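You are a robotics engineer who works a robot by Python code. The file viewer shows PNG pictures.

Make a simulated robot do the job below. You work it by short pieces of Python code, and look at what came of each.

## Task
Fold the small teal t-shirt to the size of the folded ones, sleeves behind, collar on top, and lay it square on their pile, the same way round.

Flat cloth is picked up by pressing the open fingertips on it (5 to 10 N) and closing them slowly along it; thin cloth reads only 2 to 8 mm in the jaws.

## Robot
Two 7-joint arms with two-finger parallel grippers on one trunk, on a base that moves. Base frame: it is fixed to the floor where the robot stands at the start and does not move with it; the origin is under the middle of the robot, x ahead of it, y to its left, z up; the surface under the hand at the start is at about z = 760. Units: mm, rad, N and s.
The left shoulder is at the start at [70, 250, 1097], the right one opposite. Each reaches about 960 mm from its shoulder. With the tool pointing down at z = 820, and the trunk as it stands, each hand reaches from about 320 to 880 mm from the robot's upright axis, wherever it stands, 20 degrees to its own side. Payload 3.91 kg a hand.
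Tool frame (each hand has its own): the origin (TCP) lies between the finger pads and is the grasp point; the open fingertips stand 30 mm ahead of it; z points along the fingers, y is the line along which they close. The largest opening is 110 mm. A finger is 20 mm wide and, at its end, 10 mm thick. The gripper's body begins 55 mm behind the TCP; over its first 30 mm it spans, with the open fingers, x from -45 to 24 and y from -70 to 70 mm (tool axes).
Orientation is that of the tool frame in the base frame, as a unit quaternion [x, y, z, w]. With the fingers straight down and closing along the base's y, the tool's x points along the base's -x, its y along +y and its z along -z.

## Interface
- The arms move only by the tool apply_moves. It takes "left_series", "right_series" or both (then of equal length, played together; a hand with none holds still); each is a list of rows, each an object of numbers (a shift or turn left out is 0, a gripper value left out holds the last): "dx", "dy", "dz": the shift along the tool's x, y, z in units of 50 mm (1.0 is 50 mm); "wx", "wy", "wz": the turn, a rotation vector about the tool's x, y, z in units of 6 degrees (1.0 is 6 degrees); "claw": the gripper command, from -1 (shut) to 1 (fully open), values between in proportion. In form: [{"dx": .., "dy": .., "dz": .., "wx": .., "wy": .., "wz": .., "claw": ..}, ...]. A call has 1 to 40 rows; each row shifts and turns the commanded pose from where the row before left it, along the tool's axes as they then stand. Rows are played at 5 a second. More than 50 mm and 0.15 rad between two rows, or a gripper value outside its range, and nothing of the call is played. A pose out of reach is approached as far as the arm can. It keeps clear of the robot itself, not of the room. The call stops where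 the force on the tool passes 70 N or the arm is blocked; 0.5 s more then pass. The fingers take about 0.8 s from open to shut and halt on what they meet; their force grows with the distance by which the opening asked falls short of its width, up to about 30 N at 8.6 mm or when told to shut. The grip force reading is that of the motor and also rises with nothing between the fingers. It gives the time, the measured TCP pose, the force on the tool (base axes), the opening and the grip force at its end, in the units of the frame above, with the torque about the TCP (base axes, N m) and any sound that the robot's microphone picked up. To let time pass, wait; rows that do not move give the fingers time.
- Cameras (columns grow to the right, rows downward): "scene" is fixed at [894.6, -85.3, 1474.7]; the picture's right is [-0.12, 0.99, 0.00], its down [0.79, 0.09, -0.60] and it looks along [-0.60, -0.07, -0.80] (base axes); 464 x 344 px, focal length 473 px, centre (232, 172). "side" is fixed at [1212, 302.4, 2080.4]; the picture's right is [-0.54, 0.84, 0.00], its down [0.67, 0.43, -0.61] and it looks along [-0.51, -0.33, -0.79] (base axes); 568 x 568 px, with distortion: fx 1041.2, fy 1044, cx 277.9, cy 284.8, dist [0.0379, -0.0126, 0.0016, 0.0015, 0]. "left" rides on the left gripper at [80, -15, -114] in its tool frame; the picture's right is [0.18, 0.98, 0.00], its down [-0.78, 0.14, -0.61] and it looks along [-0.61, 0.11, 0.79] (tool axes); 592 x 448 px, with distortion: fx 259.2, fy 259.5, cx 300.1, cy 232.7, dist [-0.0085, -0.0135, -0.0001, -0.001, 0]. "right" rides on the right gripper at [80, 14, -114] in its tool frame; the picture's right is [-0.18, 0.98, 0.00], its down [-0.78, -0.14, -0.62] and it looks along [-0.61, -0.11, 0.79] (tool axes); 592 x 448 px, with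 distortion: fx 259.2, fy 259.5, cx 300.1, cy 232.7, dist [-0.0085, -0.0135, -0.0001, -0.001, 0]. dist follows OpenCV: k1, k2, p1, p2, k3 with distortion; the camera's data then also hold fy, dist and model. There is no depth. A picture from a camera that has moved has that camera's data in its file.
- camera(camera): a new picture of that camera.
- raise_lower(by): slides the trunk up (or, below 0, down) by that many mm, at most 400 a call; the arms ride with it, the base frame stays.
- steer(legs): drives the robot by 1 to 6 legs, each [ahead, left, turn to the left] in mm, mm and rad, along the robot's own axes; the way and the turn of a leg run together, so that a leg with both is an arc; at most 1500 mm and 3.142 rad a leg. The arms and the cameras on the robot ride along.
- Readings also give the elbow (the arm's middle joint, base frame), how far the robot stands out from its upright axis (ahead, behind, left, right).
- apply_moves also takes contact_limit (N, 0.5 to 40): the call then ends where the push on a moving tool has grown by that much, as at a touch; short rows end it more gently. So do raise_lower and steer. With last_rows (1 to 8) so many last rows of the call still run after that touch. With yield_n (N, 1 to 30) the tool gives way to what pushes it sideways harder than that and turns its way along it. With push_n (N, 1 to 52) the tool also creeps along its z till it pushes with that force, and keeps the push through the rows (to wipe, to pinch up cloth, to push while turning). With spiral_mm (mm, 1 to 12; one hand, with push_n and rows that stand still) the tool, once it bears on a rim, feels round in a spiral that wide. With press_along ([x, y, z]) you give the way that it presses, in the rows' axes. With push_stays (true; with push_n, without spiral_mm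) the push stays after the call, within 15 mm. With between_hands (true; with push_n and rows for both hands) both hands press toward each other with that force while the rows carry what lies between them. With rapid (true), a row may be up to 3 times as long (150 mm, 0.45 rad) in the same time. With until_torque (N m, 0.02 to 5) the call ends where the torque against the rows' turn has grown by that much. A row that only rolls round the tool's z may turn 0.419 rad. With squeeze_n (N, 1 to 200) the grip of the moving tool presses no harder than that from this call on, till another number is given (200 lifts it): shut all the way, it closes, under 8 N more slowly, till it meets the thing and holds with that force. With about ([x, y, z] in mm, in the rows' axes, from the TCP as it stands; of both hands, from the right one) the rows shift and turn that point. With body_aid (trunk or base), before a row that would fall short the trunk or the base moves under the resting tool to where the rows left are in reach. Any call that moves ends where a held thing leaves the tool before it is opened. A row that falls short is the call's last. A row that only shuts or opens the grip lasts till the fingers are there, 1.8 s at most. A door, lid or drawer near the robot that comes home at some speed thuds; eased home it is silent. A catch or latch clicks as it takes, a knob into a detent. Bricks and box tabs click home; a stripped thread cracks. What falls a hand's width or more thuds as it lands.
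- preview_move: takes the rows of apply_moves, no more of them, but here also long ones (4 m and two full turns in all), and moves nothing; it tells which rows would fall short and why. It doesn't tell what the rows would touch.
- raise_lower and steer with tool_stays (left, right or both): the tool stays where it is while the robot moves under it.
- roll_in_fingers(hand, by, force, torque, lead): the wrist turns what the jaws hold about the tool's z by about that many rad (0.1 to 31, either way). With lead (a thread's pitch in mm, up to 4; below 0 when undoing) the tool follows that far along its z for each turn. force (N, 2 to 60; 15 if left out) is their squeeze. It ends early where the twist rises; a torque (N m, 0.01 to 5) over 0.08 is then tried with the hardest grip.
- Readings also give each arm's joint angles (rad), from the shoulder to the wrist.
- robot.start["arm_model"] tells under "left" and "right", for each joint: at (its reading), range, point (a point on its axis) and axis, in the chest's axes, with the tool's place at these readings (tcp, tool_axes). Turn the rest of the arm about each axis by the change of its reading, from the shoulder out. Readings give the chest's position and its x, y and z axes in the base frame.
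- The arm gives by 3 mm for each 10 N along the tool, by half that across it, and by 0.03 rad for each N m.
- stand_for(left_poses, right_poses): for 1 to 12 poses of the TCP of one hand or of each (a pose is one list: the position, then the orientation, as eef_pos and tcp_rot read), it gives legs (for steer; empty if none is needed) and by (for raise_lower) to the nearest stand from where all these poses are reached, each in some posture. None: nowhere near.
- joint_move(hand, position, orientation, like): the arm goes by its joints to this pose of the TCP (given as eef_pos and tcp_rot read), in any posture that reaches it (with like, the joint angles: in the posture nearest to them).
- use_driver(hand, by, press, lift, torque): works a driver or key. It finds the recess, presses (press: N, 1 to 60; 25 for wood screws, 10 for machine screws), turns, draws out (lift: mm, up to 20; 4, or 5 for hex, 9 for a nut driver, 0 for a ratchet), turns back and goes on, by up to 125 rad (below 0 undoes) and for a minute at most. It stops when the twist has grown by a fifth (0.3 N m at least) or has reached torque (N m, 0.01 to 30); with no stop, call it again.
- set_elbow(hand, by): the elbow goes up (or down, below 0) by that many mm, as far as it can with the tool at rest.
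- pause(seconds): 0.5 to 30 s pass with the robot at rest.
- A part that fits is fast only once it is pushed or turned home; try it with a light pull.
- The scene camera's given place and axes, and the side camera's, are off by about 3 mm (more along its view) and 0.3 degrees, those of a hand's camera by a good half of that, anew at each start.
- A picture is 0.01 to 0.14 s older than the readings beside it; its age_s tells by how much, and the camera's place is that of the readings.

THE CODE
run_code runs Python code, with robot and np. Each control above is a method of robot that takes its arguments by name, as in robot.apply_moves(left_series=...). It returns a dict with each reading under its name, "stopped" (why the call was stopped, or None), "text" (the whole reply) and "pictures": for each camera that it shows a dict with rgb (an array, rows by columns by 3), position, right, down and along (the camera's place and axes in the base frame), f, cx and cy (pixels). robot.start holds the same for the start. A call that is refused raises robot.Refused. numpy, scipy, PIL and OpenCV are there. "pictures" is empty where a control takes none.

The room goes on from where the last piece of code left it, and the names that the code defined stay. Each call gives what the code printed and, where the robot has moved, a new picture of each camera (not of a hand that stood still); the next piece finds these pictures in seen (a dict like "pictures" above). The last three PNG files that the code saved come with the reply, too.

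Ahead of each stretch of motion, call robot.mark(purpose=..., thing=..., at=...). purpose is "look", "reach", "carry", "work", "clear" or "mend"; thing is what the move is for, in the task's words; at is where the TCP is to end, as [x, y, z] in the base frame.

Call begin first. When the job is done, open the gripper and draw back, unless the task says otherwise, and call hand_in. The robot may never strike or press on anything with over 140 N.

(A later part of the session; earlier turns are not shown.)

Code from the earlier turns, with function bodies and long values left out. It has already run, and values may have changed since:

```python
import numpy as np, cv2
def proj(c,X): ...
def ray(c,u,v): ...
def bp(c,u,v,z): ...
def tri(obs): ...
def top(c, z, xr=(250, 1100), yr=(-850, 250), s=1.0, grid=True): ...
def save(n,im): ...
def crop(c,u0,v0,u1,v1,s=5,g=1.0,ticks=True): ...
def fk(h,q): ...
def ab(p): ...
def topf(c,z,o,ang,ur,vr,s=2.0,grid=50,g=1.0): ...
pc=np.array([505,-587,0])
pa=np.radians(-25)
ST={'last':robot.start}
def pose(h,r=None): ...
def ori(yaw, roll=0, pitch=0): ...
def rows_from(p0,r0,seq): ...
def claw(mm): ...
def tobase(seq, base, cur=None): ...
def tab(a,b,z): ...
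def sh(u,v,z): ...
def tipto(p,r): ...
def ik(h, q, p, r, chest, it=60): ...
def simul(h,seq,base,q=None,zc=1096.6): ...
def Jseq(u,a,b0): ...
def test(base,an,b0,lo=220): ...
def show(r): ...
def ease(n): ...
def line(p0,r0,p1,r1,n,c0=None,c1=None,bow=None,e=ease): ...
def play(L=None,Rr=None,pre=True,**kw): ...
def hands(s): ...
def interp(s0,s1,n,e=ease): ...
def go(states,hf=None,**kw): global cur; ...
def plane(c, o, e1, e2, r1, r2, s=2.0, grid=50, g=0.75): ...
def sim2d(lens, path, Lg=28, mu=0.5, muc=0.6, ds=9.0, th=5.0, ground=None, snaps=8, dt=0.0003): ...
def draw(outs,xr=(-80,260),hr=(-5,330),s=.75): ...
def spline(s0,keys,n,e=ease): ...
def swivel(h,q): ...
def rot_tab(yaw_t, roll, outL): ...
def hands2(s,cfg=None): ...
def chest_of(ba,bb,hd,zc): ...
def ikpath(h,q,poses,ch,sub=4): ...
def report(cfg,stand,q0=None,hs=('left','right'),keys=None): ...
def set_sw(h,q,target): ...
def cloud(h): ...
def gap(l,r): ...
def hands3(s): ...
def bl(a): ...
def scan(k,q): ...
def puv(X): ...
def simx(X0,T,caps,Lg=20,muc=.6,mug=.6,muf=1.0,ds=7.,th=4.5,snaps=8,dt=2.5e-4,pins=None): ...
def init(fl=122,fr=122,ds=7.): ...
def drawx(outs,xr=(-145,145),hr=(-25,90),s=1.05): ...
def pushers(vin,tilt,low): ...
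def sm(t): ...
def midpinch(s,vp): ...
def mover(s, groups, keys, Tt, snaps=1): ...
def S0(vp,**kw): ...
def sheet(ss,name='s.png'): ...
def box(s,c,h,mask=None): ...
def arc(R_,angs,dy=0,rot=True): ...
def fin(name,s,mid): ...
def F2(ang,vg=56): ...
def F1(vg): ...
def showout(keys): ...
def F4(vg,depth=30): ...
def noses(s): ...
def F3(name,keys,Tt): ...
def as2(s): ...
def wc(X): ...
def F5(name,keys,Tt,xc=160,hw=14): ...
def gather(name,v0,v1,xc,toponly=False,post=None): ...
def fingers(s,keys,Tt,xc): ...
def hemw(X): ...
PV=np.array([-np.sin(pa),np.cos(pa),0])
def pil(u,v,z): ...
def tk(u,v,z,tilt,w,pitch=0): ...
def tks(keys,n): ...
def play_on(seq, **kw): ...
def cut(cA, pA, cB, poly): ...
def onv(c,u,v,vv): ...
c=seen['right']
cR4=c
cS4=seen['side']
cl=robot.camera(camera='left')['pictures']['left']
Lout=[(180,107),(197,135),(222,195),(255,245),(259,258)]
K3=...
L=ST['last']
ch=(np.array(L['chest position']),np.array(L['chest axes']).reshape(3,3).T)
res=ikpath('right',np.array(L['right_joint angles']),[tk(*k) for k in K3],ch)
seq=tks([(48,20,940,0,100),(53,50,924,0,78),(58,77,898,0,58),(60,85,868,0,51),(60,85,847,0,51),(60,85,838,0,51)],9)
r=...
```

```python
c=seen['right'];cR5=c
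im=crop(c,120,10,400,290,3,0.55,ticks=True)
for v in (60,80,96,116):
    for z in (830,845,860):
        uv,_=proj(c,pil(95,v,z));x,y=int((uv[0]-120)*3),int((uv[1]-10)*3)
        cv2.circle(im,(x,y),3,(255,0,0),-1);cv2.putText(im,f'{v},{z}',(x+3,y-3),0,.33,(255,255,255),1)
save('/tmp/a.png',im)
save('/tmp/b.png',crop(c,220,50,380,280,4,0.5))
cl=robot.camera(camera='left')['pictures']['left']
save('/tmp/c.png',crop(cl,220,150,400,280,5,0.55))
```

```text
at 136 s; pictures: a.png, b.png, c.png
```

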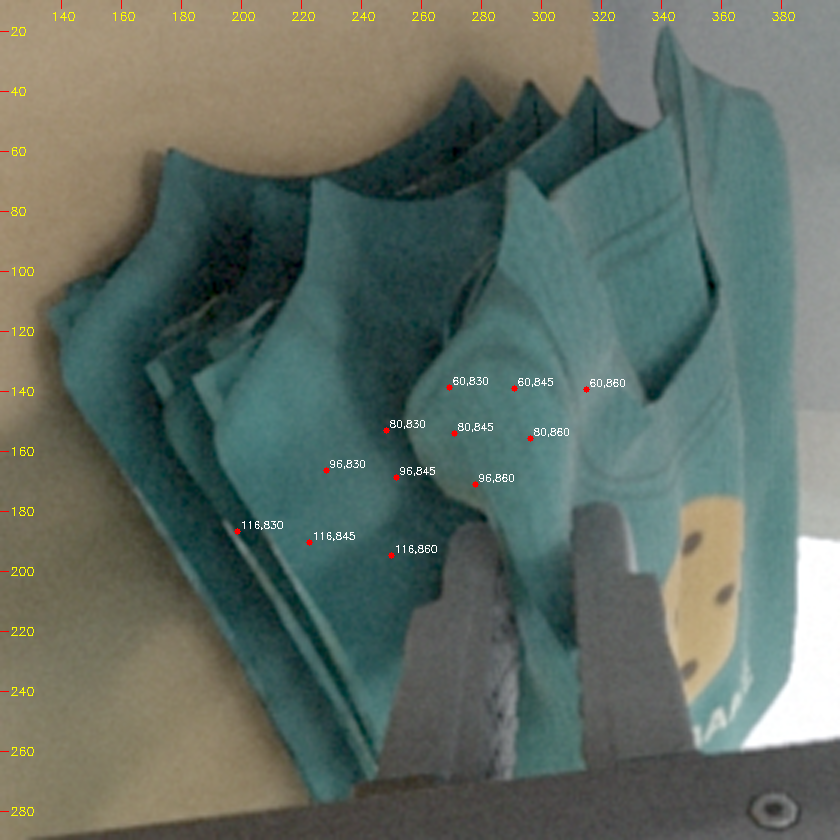

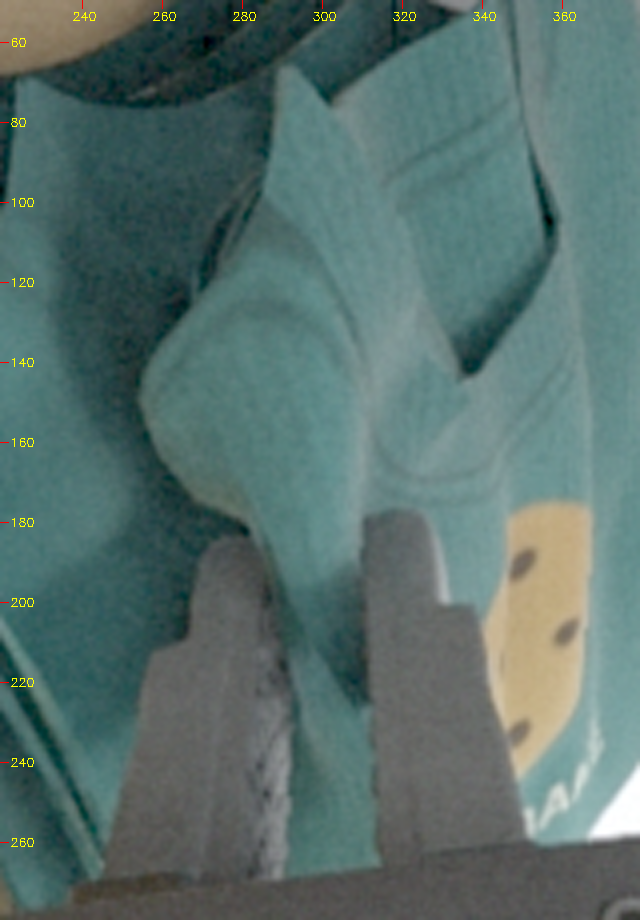

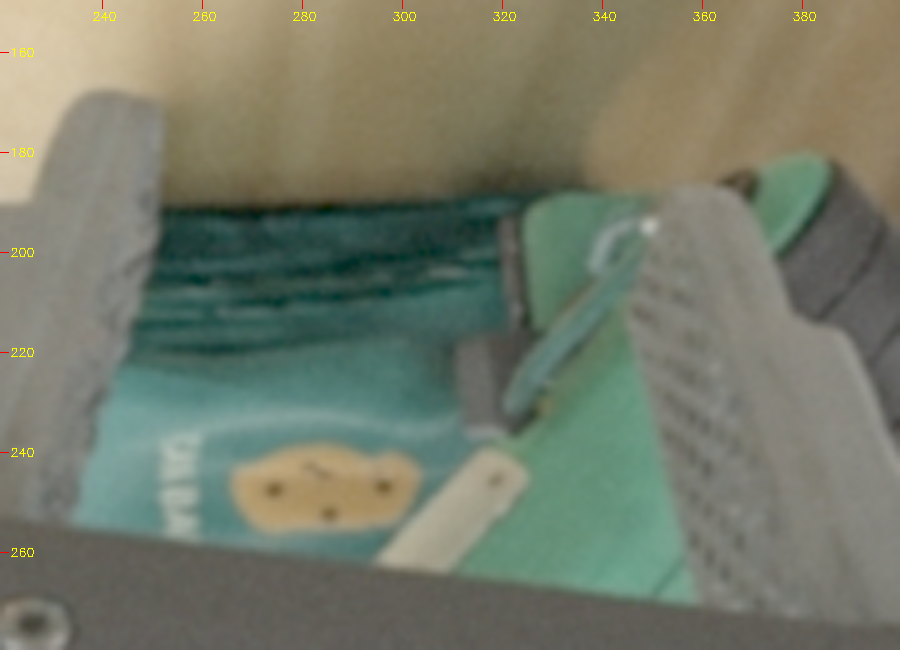

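```python
p,q=pose('right');tip=puv(p+q.apply([0,0,30]));print('tips',tip)
robot.mark(purpose="clear",thing="let go of the tucked left shoulder of the teal t-shirt",at=[float(x) for x in tk(60,65,842,62,26)[0]])
r=play(None,[tk(tip[0],tip[1]+1,tip[2]-1,61,19),tk(tip[0],tip[1]+2.5,tip[2]-2.5,62,26),tk(tip[0],tip[1]+2.5,tip[2]-2.5,62,26)])
c=r['pictures']['right']
im=crop(c,120,10,400,290,3,0.55,ticks=True)
for v in (60,80,96,116):
    for z in (815,830,845,860):
        uv,_=proj(c,pil(95,v,z));x,y=int((uv[0]-120)*3),int((uv[1]-10)*3)
        cv2.circle(im,(x,y),3,(255,0,0),-1);cv2.putText(im,f'{v},{z}',(x+3,y-3),0,.33,(255,255,255),1)
save('/tmp/a.png',im)
```

```text
tips [ 61.  62. 844.]
t 137.2 stopped None base [121.1, 10.4, -0.674] chest [130.4, 8.4, 1316.3]
left [ 594.4 -214.4 1029.5] [ 631.   40. 1030.] z [ 0.076 -0.413 -0.908] F [1.0, -0.8, 1.1] open 60.5 grip 0.1 elbow [ 594.  471. 1272.]
right [ 598.1 -531.8  856.3] [ 761. -249.  856.] z [-0.374 -0.801 -0.467] F [-0.1, -2.0, 2.7] open 25.1 grip 0.0 elbow [ 469. -211. 1136.]
Traceback (most recent call last):
  File "code95", line 4, in <module>
    c=r['pictures']['right']
      ~~~~~~~~~~~~~^^^^^^^^^
KeyError: 'right'
at 137 s; pictures: scene, right, side
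```

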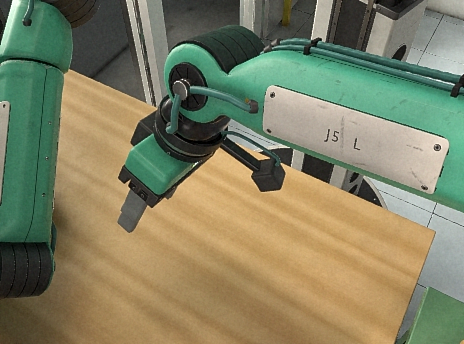

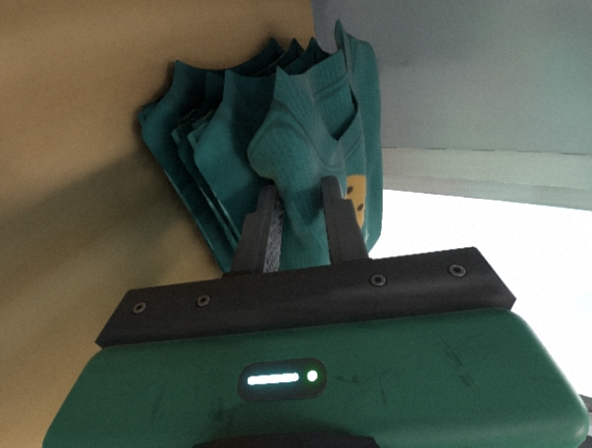

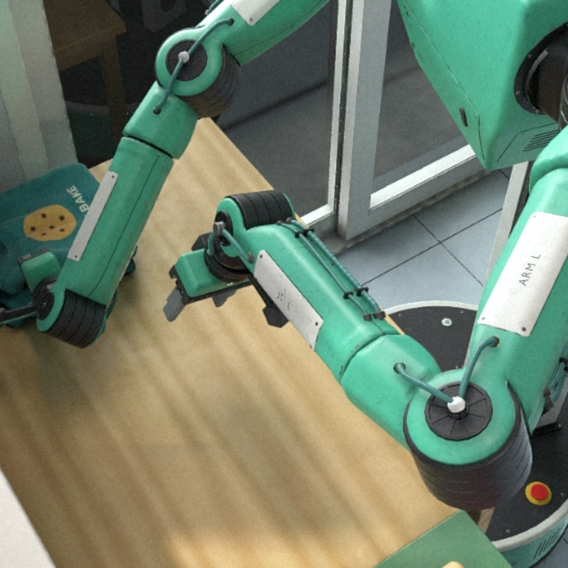

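```python
c=seen['right'];cR6=c
im=crop(c,120,10,400,290,3,0.55,ticks=True)
for v in (60,80,96,116):
    for z in (815,830,845,860):
        uv,_=proj(c,pil(95,v,z));x,y=int((uv[0]-120)*3),int((uv[1]-10)*3)
        cv2.circle(im,(x,y),3,(255,0,0),-1);cv2.putText(im,f'{v},{z}',(x+3,y-3),0,.33,(255,255,255),1)
save('/tmp/a.png',im)
save('/tmp/b.png',crop(c,220,50,380,280,4,0.5))
cl=robot.camera(camera='left')['pictures']['left']
save('/tmp/c.png',crop(cl,220,150,400,280,5,0.55))
for z in (805,812,820,828): print(z,puv(bp(c,195,150,z)),puv(bp(c,225,70,z)))
print(puv(bp(c,141,130,765)),puv(bp(c,177,61,770)))
```

```text
805 [103.  95. 805.] [132.  54. 805.]
812 [105. 100. 812.] [132.  62. 812.]
820 [107. 106. 820.] [133.  71. 820.]
828 [110. 112. 828.] [134.  79. 828.]
[114.  93. 765.] [141.  54. 770.]
at 137 s; pictures: a.png, b.png, c.png
```

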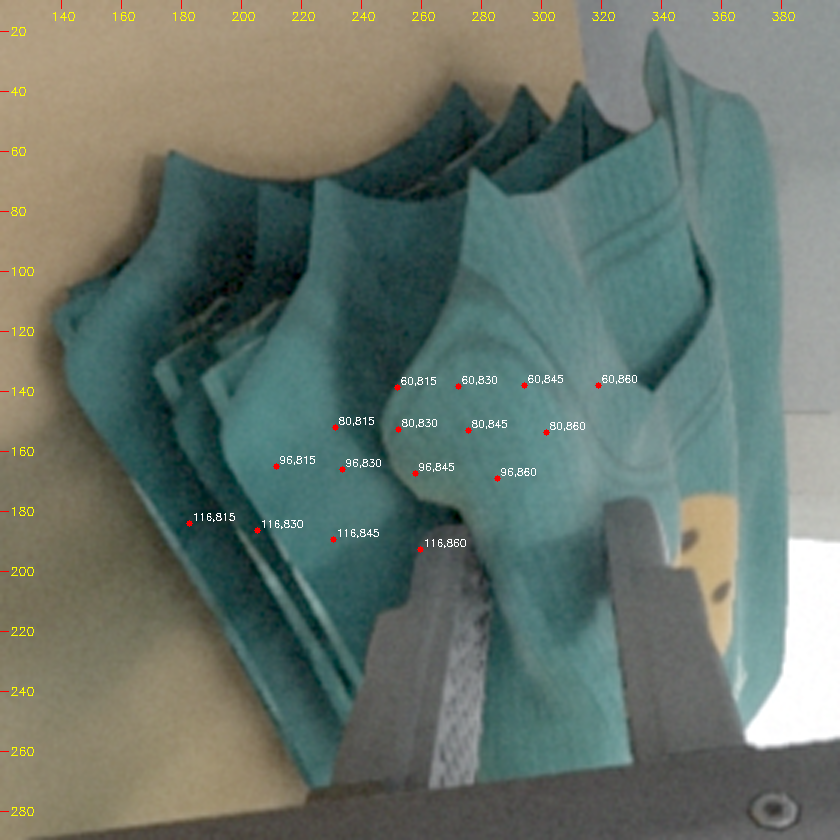

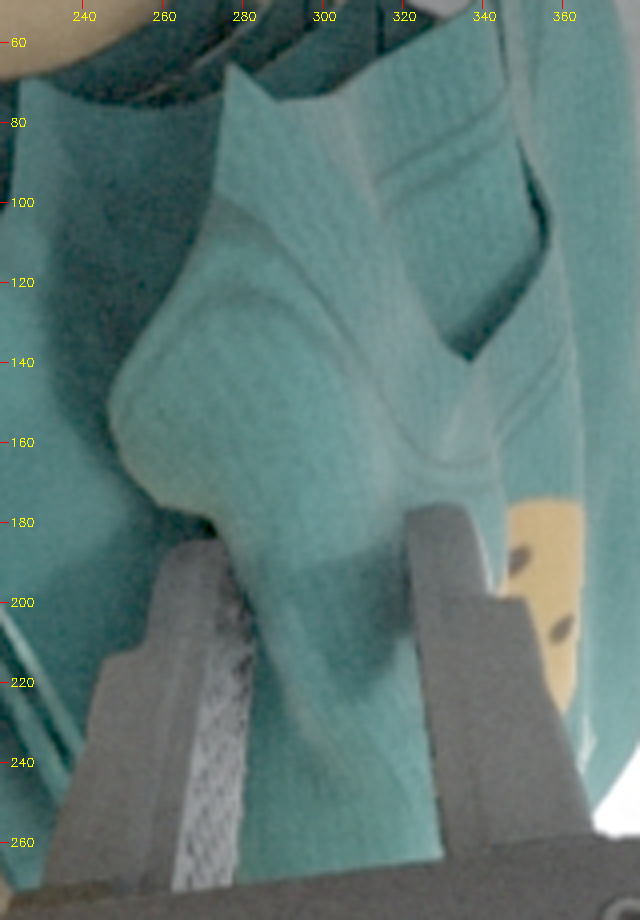

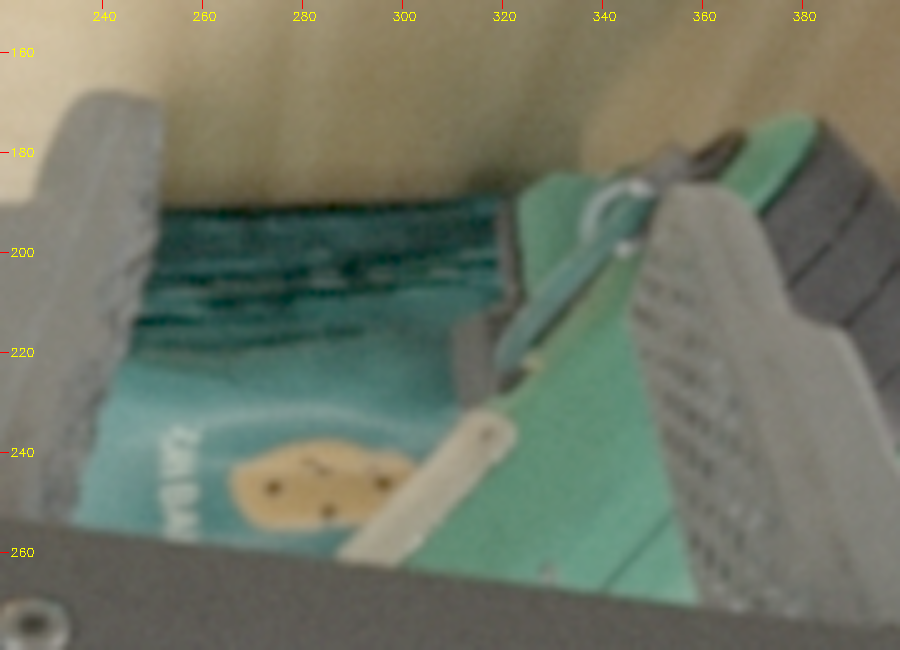

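```python
p,q=pose('right');tip=puv(p+q.apply([0,0,30]));print('tips',tip)
robot.mark(purpose="clear",thing="draw the fingers off the teal t-shirt",at=[float(x) for x in tk(48,25,942,0,105)[0]])
u0,v0,z0=tip
ws=[25,25,31,37,43,50,56]
seq=[]
for i in range(1,7):
    t=i/5;w=25+25*t
    seq.append(tk(u0,v0+36*t-0.47*(w-25)/2,z0+1.5+5*t+0.88*(w-25)/2,62,ws[i]))
vE,zE=v0+36*1.2-0.47*15,z0+1.5+6+0.88*15
seq+=tks([(u0,vE,zE,62,56),(59,112,885,50,66),(56,102,918,32,80),(52,68,938,14,95),(48,25,942,0,105)],12)
r=play(None,seq)
```

```text
tips [ 61.  63. 842.]
t 141.3 stopped None base [121.0, 10.4, -0.674] chest [129.3, 7.1, 1316.2]
left [ 593.7 -214.9 1030.1] [ 630.   40. 1030.] z [ 0.075 -0.413 -0.908] F [1.0, -0.7, 1.3] open 60.5 grip 0.1 elbow [ 594.  471. 1272.]
right [ 558.4 -584.   971.1] [ 745. -313.  971.] z [ 0.004  0.001 -1.   ] F [-0.4, 0.2, -0.1] open 105.1 grip 0.2 elbow [ 398. -453. 1197.]
at 141 s; pictures: scene, right, side
```

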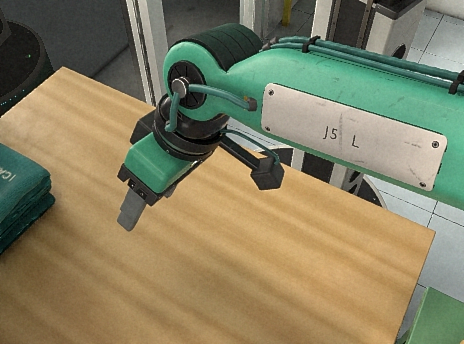

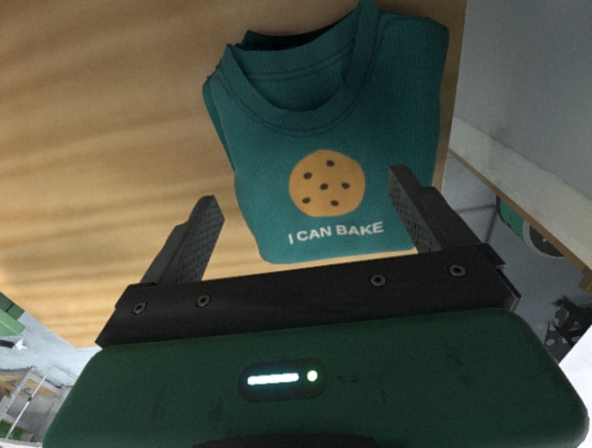

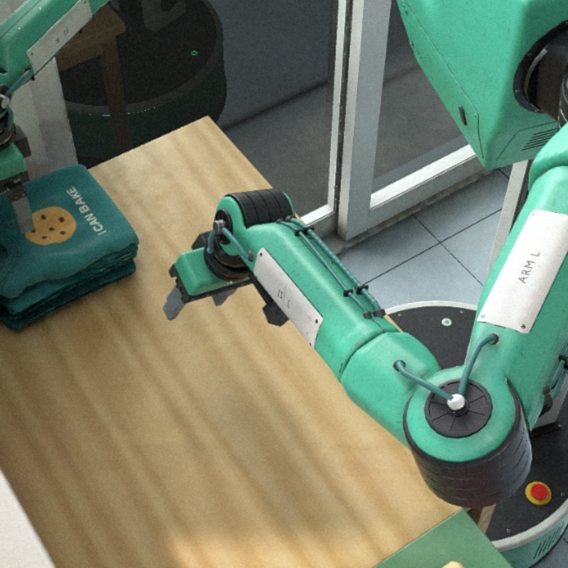

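```python
c=seen['right'];cR7=c;cS7=seen['side']
cl=robot.camera(camera='left')['pictures']['left']
save('/tmp/a.png',topf(c,842,pc,pa,(-150,180),(-170,170),2.6,g=0.65,grid=50))
save('/tmp/b.png',np.vstack([crop(cl,220,170,380,280,5,0.55),crop(seen['side'],0,150,160,340,5,0.6)]))
save('/tmp/c.png',crop(c,150,0,460,280,3,0.6))
```

```text
at 141 s; pictures: a.png, b.png, c.png
```

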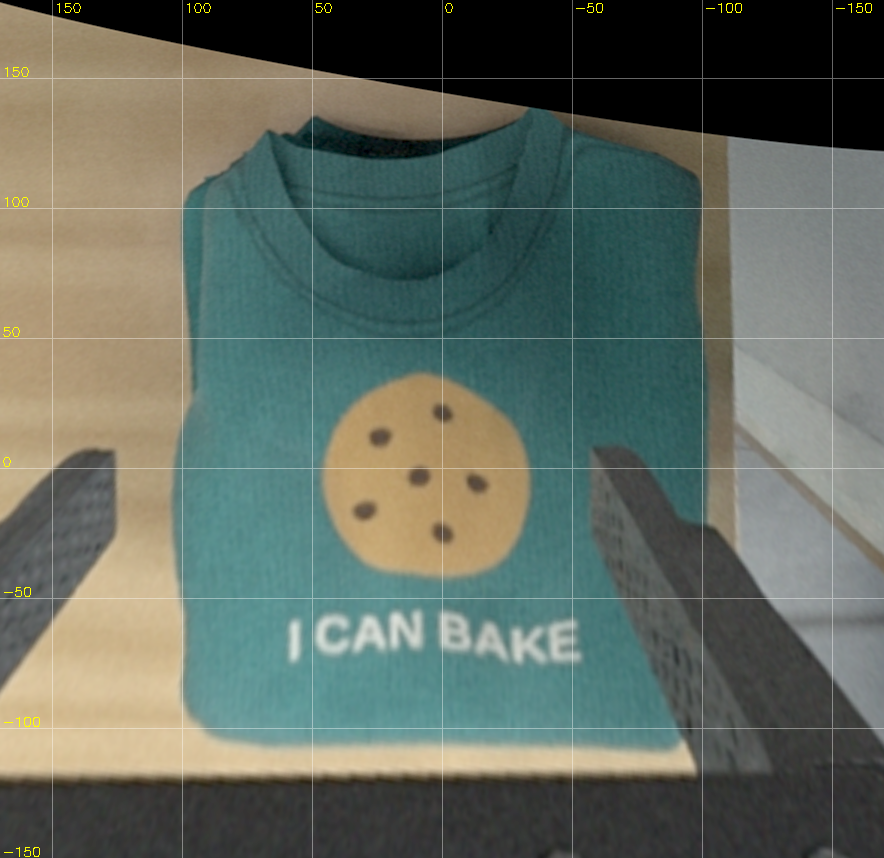

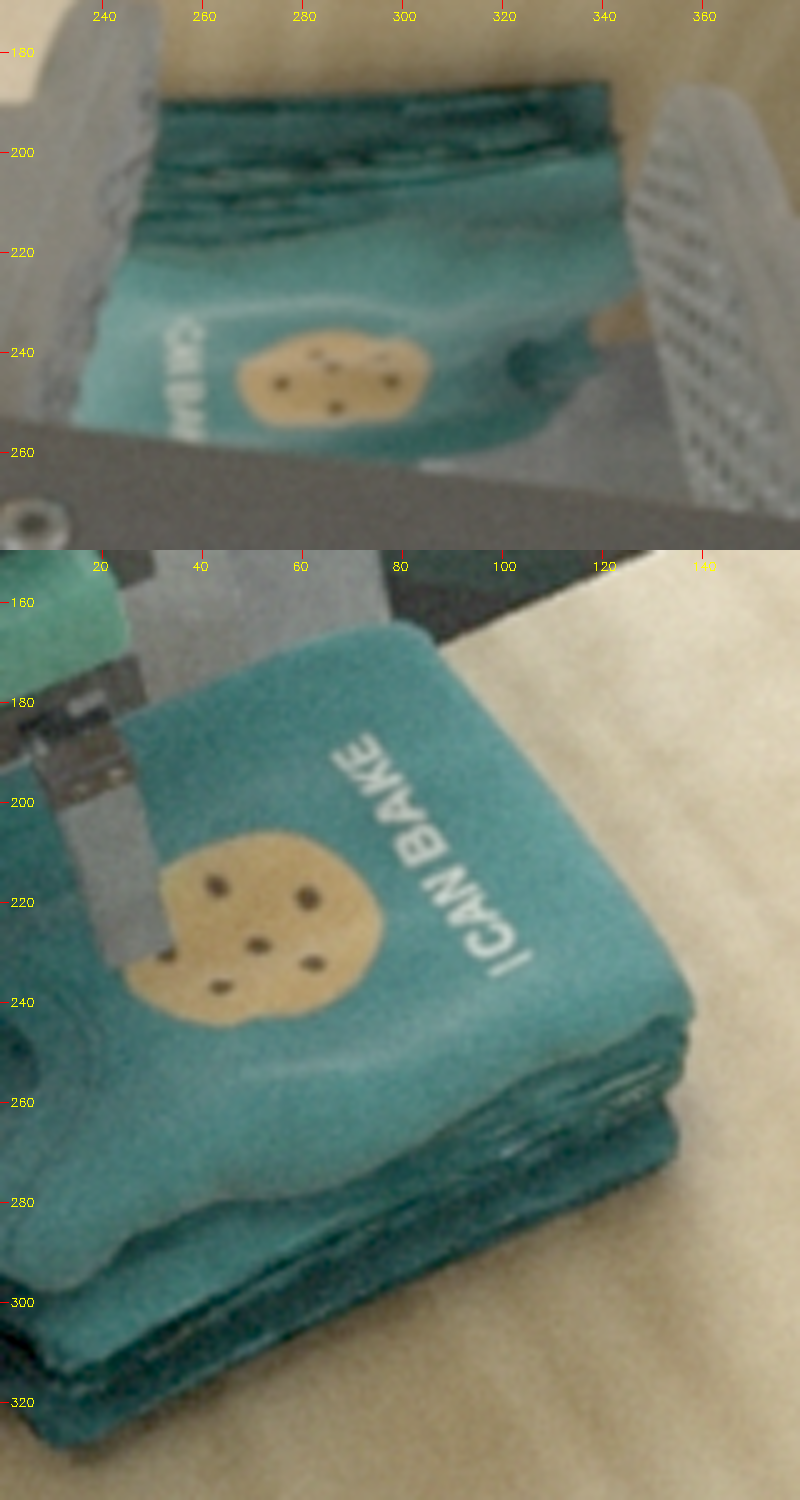

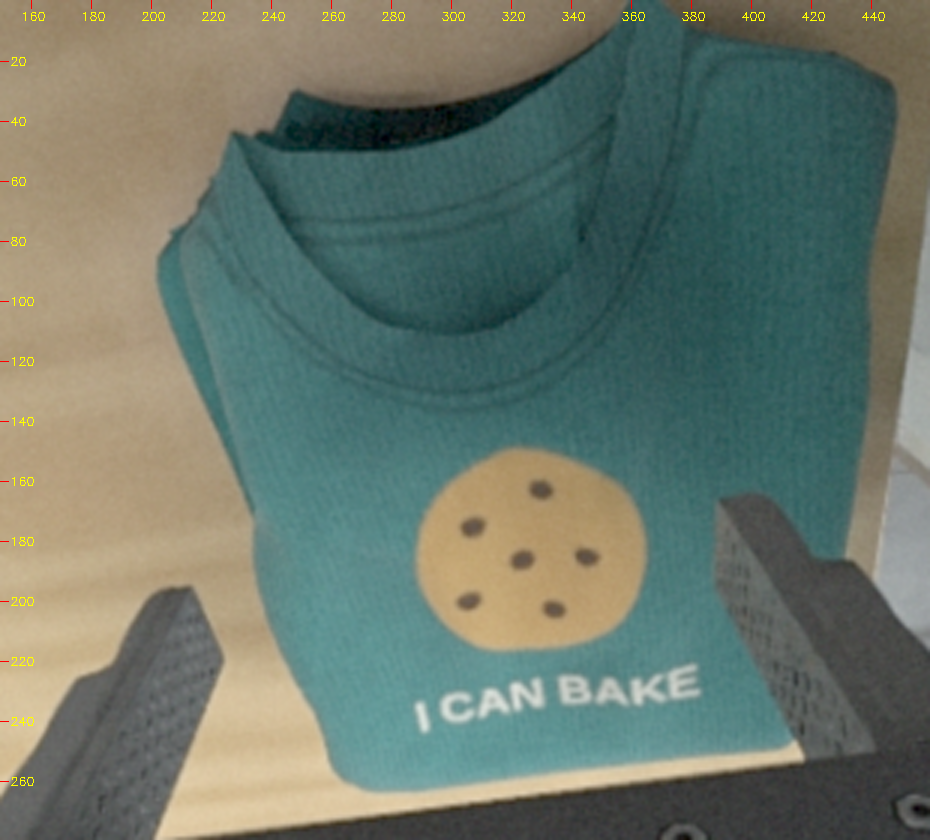

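```python
for name,a,b in [('chipL1',(307,175.5),(43.5,237)),('chipL2',(306,200),(62.5,232)),('chipmid',(323.5,186.5),(51.5,228.5)),('chiptop',(329.5,163),(33,230.5)),('chipbot',(334,203),(61,219)),('chipR',(345,185.5),(43,217)),('I',(290,239),(101,233)),('neck',(303,111),(7,252))]:
    X,res=tri([(cR7,*a),(cS7,*b)]);print(name,puv(X),res)
Lout=[(209,80),(221,120),(234,172),(234,185),(240,212),(256,243),(260,257)]
for p in [(12,297),(28,286),(45,279),(68,277),(100,256),(120,248)]:
    print('left edge side',p,cut(cS7,p,cR7,Lout))
Rout=[(447,30),(444,60),(438,100),(438,130),(431,185)]
for p in [(325,257),(318,260),(308,262)]:
    print('right sil',p,cut(cl,p,cR7,Rout))
# pile shift in the fixed side camera
def sh2(a,b,box):
    u0,v0,u1,v1=box
    A=cv2.cvtColor(np.ascontiguousarray(a['rgb'][v0:v1,u0:u1]),cv2.COLOR_RGB2GRAY).astype('f4');B=cv2.cvtColor(np.ascontiguousarray(b['rgb'][v0:v1,u0:u1]),cv2.COLOR_RGB2GRAY).astype('f4')
    W=np.eye(2,3,dtype='f4');cc,W=cv2.findTransformECC(A,B,W,cv2.MOTION_TRANSLATION);return W[:,2].round(1),round(cc,3)
s0=robot.start['pictures']['side']
for nm,cc_ in (('before last tuck',cS4),('now',cS7)):
    print(nm,sh2(s0,cc_,(0,316,40,340)),sh2(s0,cc_,(115,262,150,290)))
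save('/tmp/a.png',np.hstack([crop(s0,0,150,160,340,4,0.6),crop(cS7,0,150,160,340,4,0.6)]))
```

```text
chipL1 [ 14.  24. 846.] [array([-0. , -0.1]), array([ 0. , -0.1])]
chipL2 [-15.  29. 845.] [array([0.2, 0.3]), array([-0.2,  0.2])]
chipmid [ -5.   9. 840.] [array([0.1, 0.2]), array([-0.1,  0.1])]
chiptop [ 22.   0. 843.] [array([-0., -0.]), array([-0., -0.])]
chipbot [-26.   0. 841.] [array([0., 0.]), array([-0.,  0.])]
chipR [ -2. -12. 849.] [array([-0.1, -0.2]), array([ 0.1, -0.1])]
I [-67.  58. 840.] [array([-0.4, -0.6]), array([ 0.2, -0.5])]
neck [ 73.  18. 842.] [array([-0.1, -0.4]), array([ 0.1, -0.1])]
left edge side (12, 297) (array([100.,  94., 831.]), np.float64(0.2))
left edge side (28, 286) (array([ 72.,  93., 838.]), np.float64(0.2))
left edge side (45, 279) (array([ 45.,  95., 839.]), np.float64(0.1))
left edge side (68, 277) (array([ 12., 103., 830.]), np.float64(0.2))
left edge side (100, 256) (array([-44., 102., 842.]), np.float64(0.2))
left edge side (120, 248) (array([-78., 101., 839.]), np.float64(0.2))
right sil (325, 257) (array([110., -98., 842.]), np.float64(0.4))
right sil (318, 260) (array([ 88., -95., 849.]), np.float64(0.3))
right sil (308, 262) (array([ 60., -93., 852.]), np.float64(0.5))
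before last tuck (array([4.1, 0. ], dtype=float32), 0.995) (array([ 2.2, -1.5], dtype=float32), 0.975)
now (array([4.3, 1.4], dtype=float32), 0.95) (array([2.4, 0. ], dtype=float32), 0.974)
at 141 s; pictures: a.png
```

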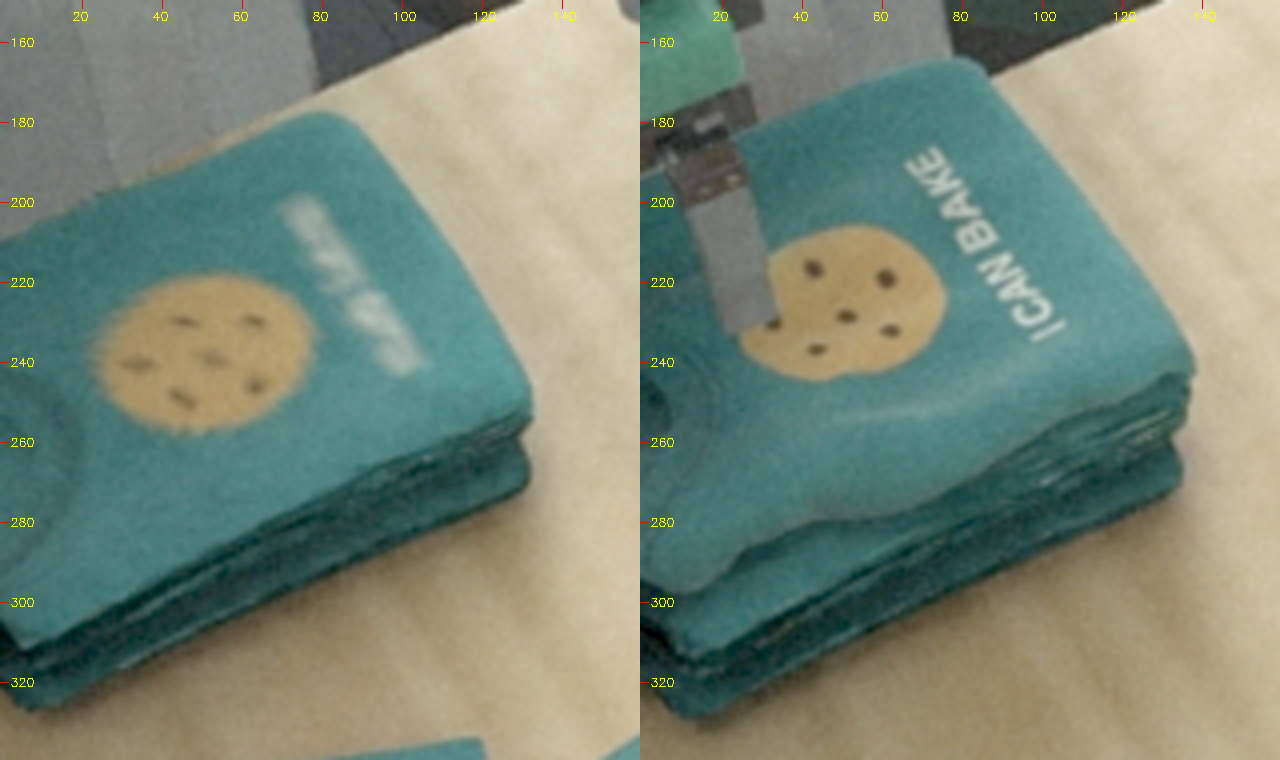

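```python
p,q=pose('right');goal=tab(725,-205,1050)
L=ST['last'];ch=(np.array(L['chest position']),np.array(L['chest axes']).reshape(3,3).T)
seqR=line(p,q,goal,q,6,105,110)
res=ikpath('right',np.array(L['right_joint angles']),seqR,ch)
print([ab(x[2][3]) for x in res],gap(pose('left'),(goal,q)))
pl,ql=pose('left')
if min(ab(x[2][3])[1] for x in res)>-490 and gap(pose('left'),(goal,q))>80:
    robot.mark(purpose="clear",thing="draw back from the pile of t-shirts",at=[float(x) for x in goal])
    r=play(line(pl,ql,pl,ql,6,60,110),seqR)
    r=show(robot.pause(seconds=2))
```

```text
[array([ 404., -450., 1199.]), array([ 407., -447., 1203.]), array([ 413., -443., 1208.]), array([ 419., -438., 1213.]), array([ 425., -432., 1217.]), array([ 429., -428., 1220.])] 141.0
t 143.4 stopped None base [121.1, 10.4, -0.674] chest [129.9, 7.9, 1316.1]
left [ 594.  -214.6 1030.5] [ 630.   40. 1030.] z [ 0.08  -0.41  -0.909] F [0.8, -0.8, 1.1] open 109.4 grip 0.0 elbow [ 595.  470. 1272.]
right [ 584.6 -477.6 1049.4] [ 727. -205. 1049.] z [ 0.004 -0.001 -1.   ] F [-0.5, -0.4, -0.1] open 109.1 grip 0.1 elbow [ 426. -429. 1221.]
t 145.4 stopped None base [121.1, 10.4, -0.674] chest [129.9, 7.9, 1316.1]
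left [ 594.  -214.6 1030.5] [ 630.   40. 1030.] z [ 0.08  -0.41  -0.909] F [1.0, -0.8, 1.1] open 109.4 grip 0.0 elbow [ 595.  470. 1272.]
right [ 584.8 -477.2 1049.3] [ 727. -204. 1049.] z [ 0.004 -0.001 -1.   ] F [-0.4, -0.3, -0.1] open 109.1 grip 0.1 elbow [ 426. -429. 1221.]
at 145 s; pictures: scene, right, left, side
```

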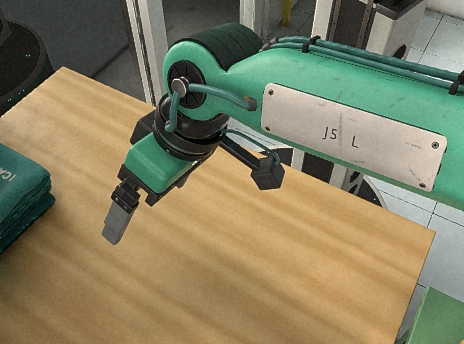

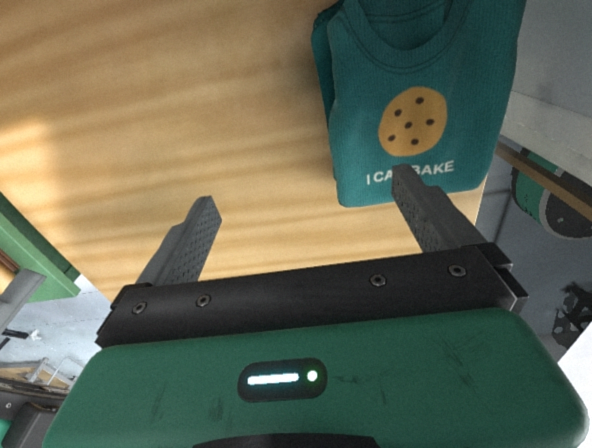

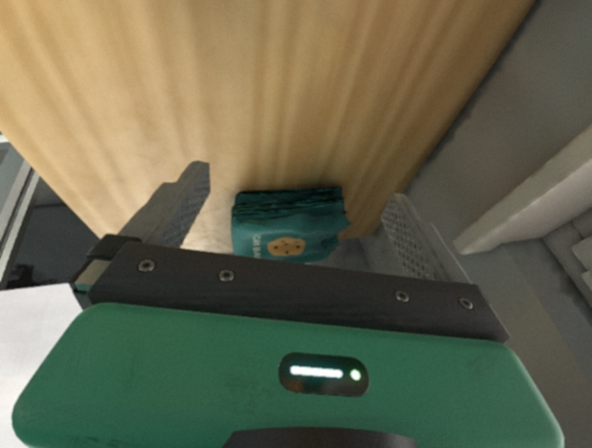

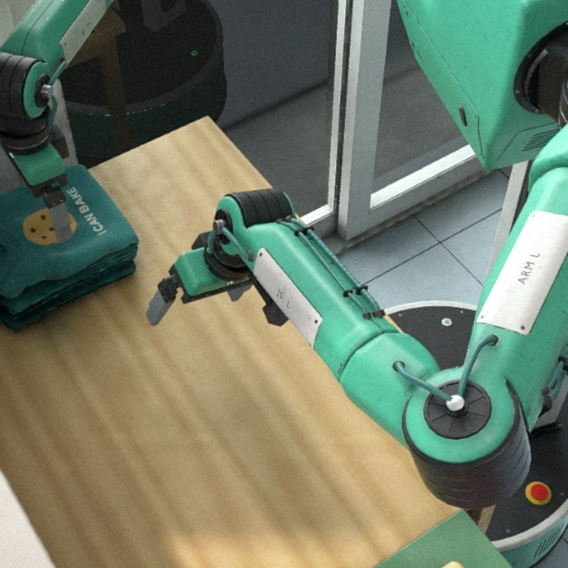

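```python
save('/tmp/a.png',np.hstack([crop(cS7,0,150,160,340,4,0.6),crop(seen['side'],0,150,160,340,4,0.6)]))
save('/tmp/b.png',topf(seen['right'],842,pc,pa,(-150,180),(-170,170),2.4,g=0.65,grid=50))
save('/tmp/c.png',crop(seen['left'],215,170,375,280,6,0.55))
```

```text
at 145 s; pictures: a.png, b.png, c.png
```

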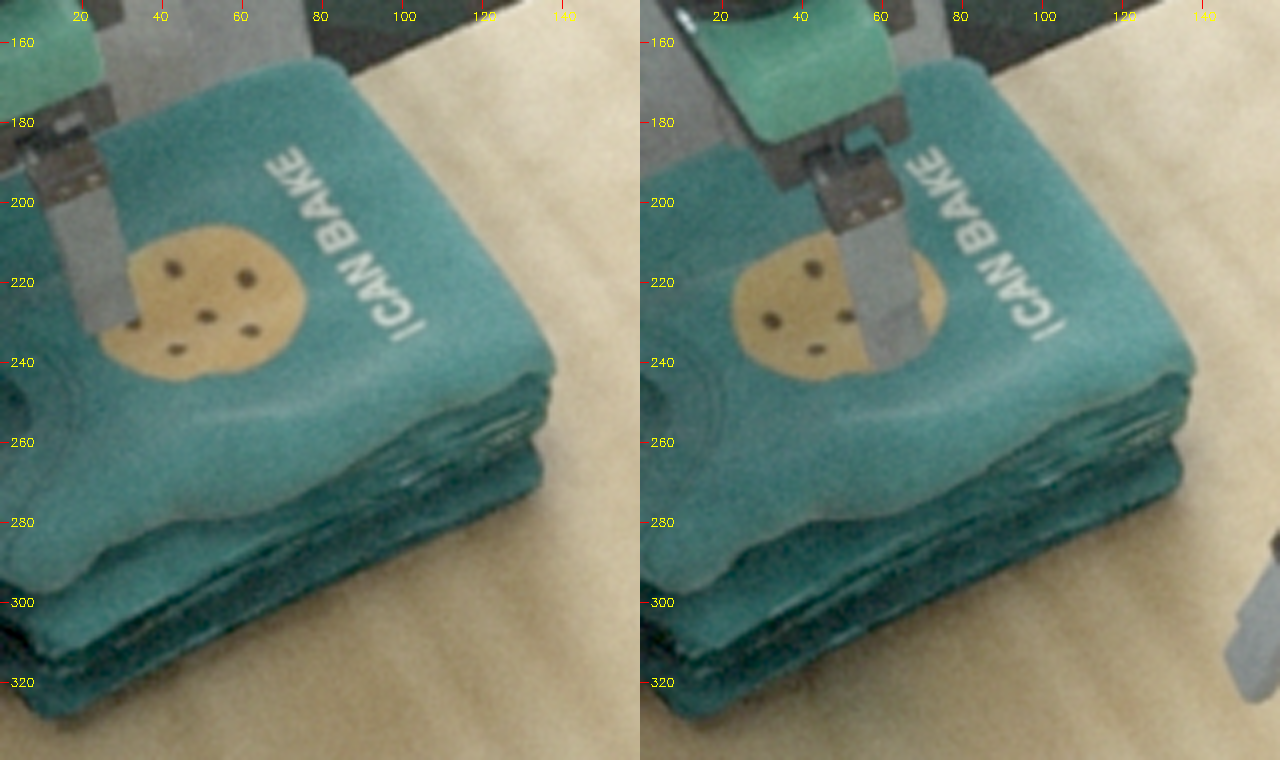

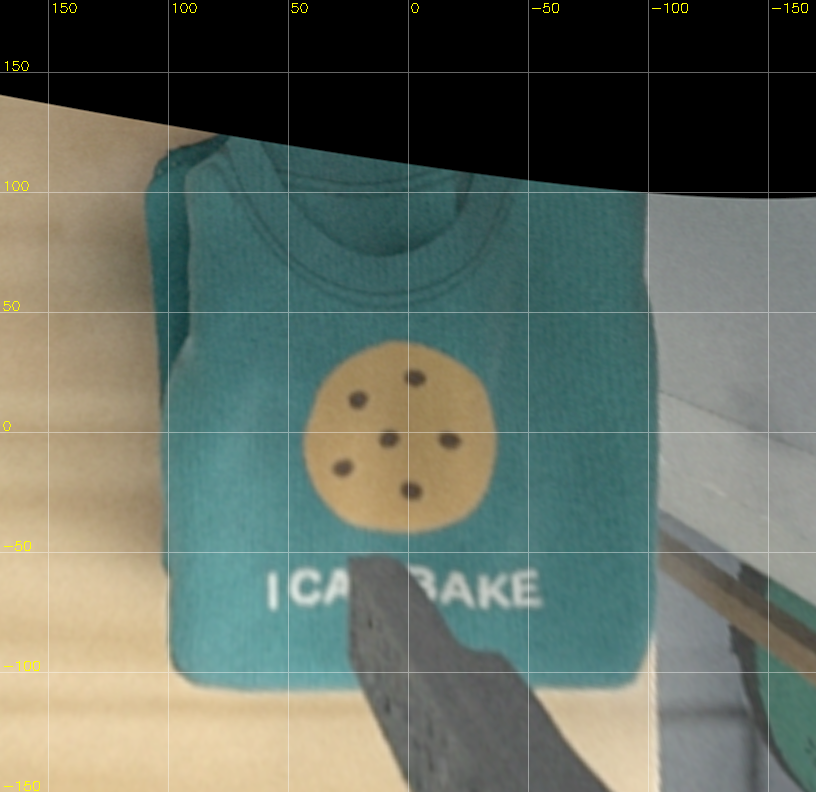

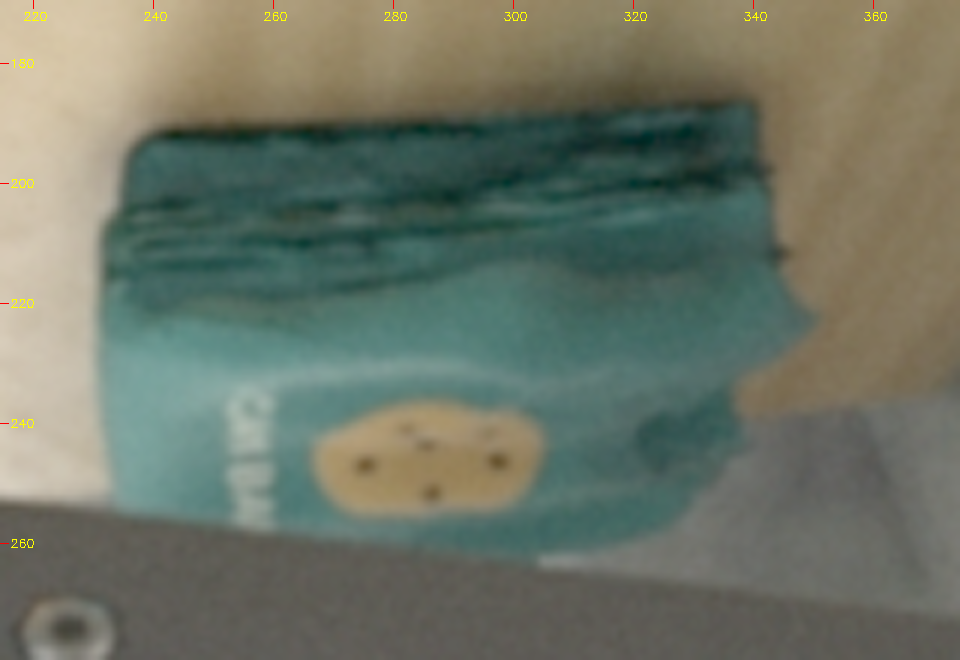

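Request:
hand_in()

```text
Handed in.
```

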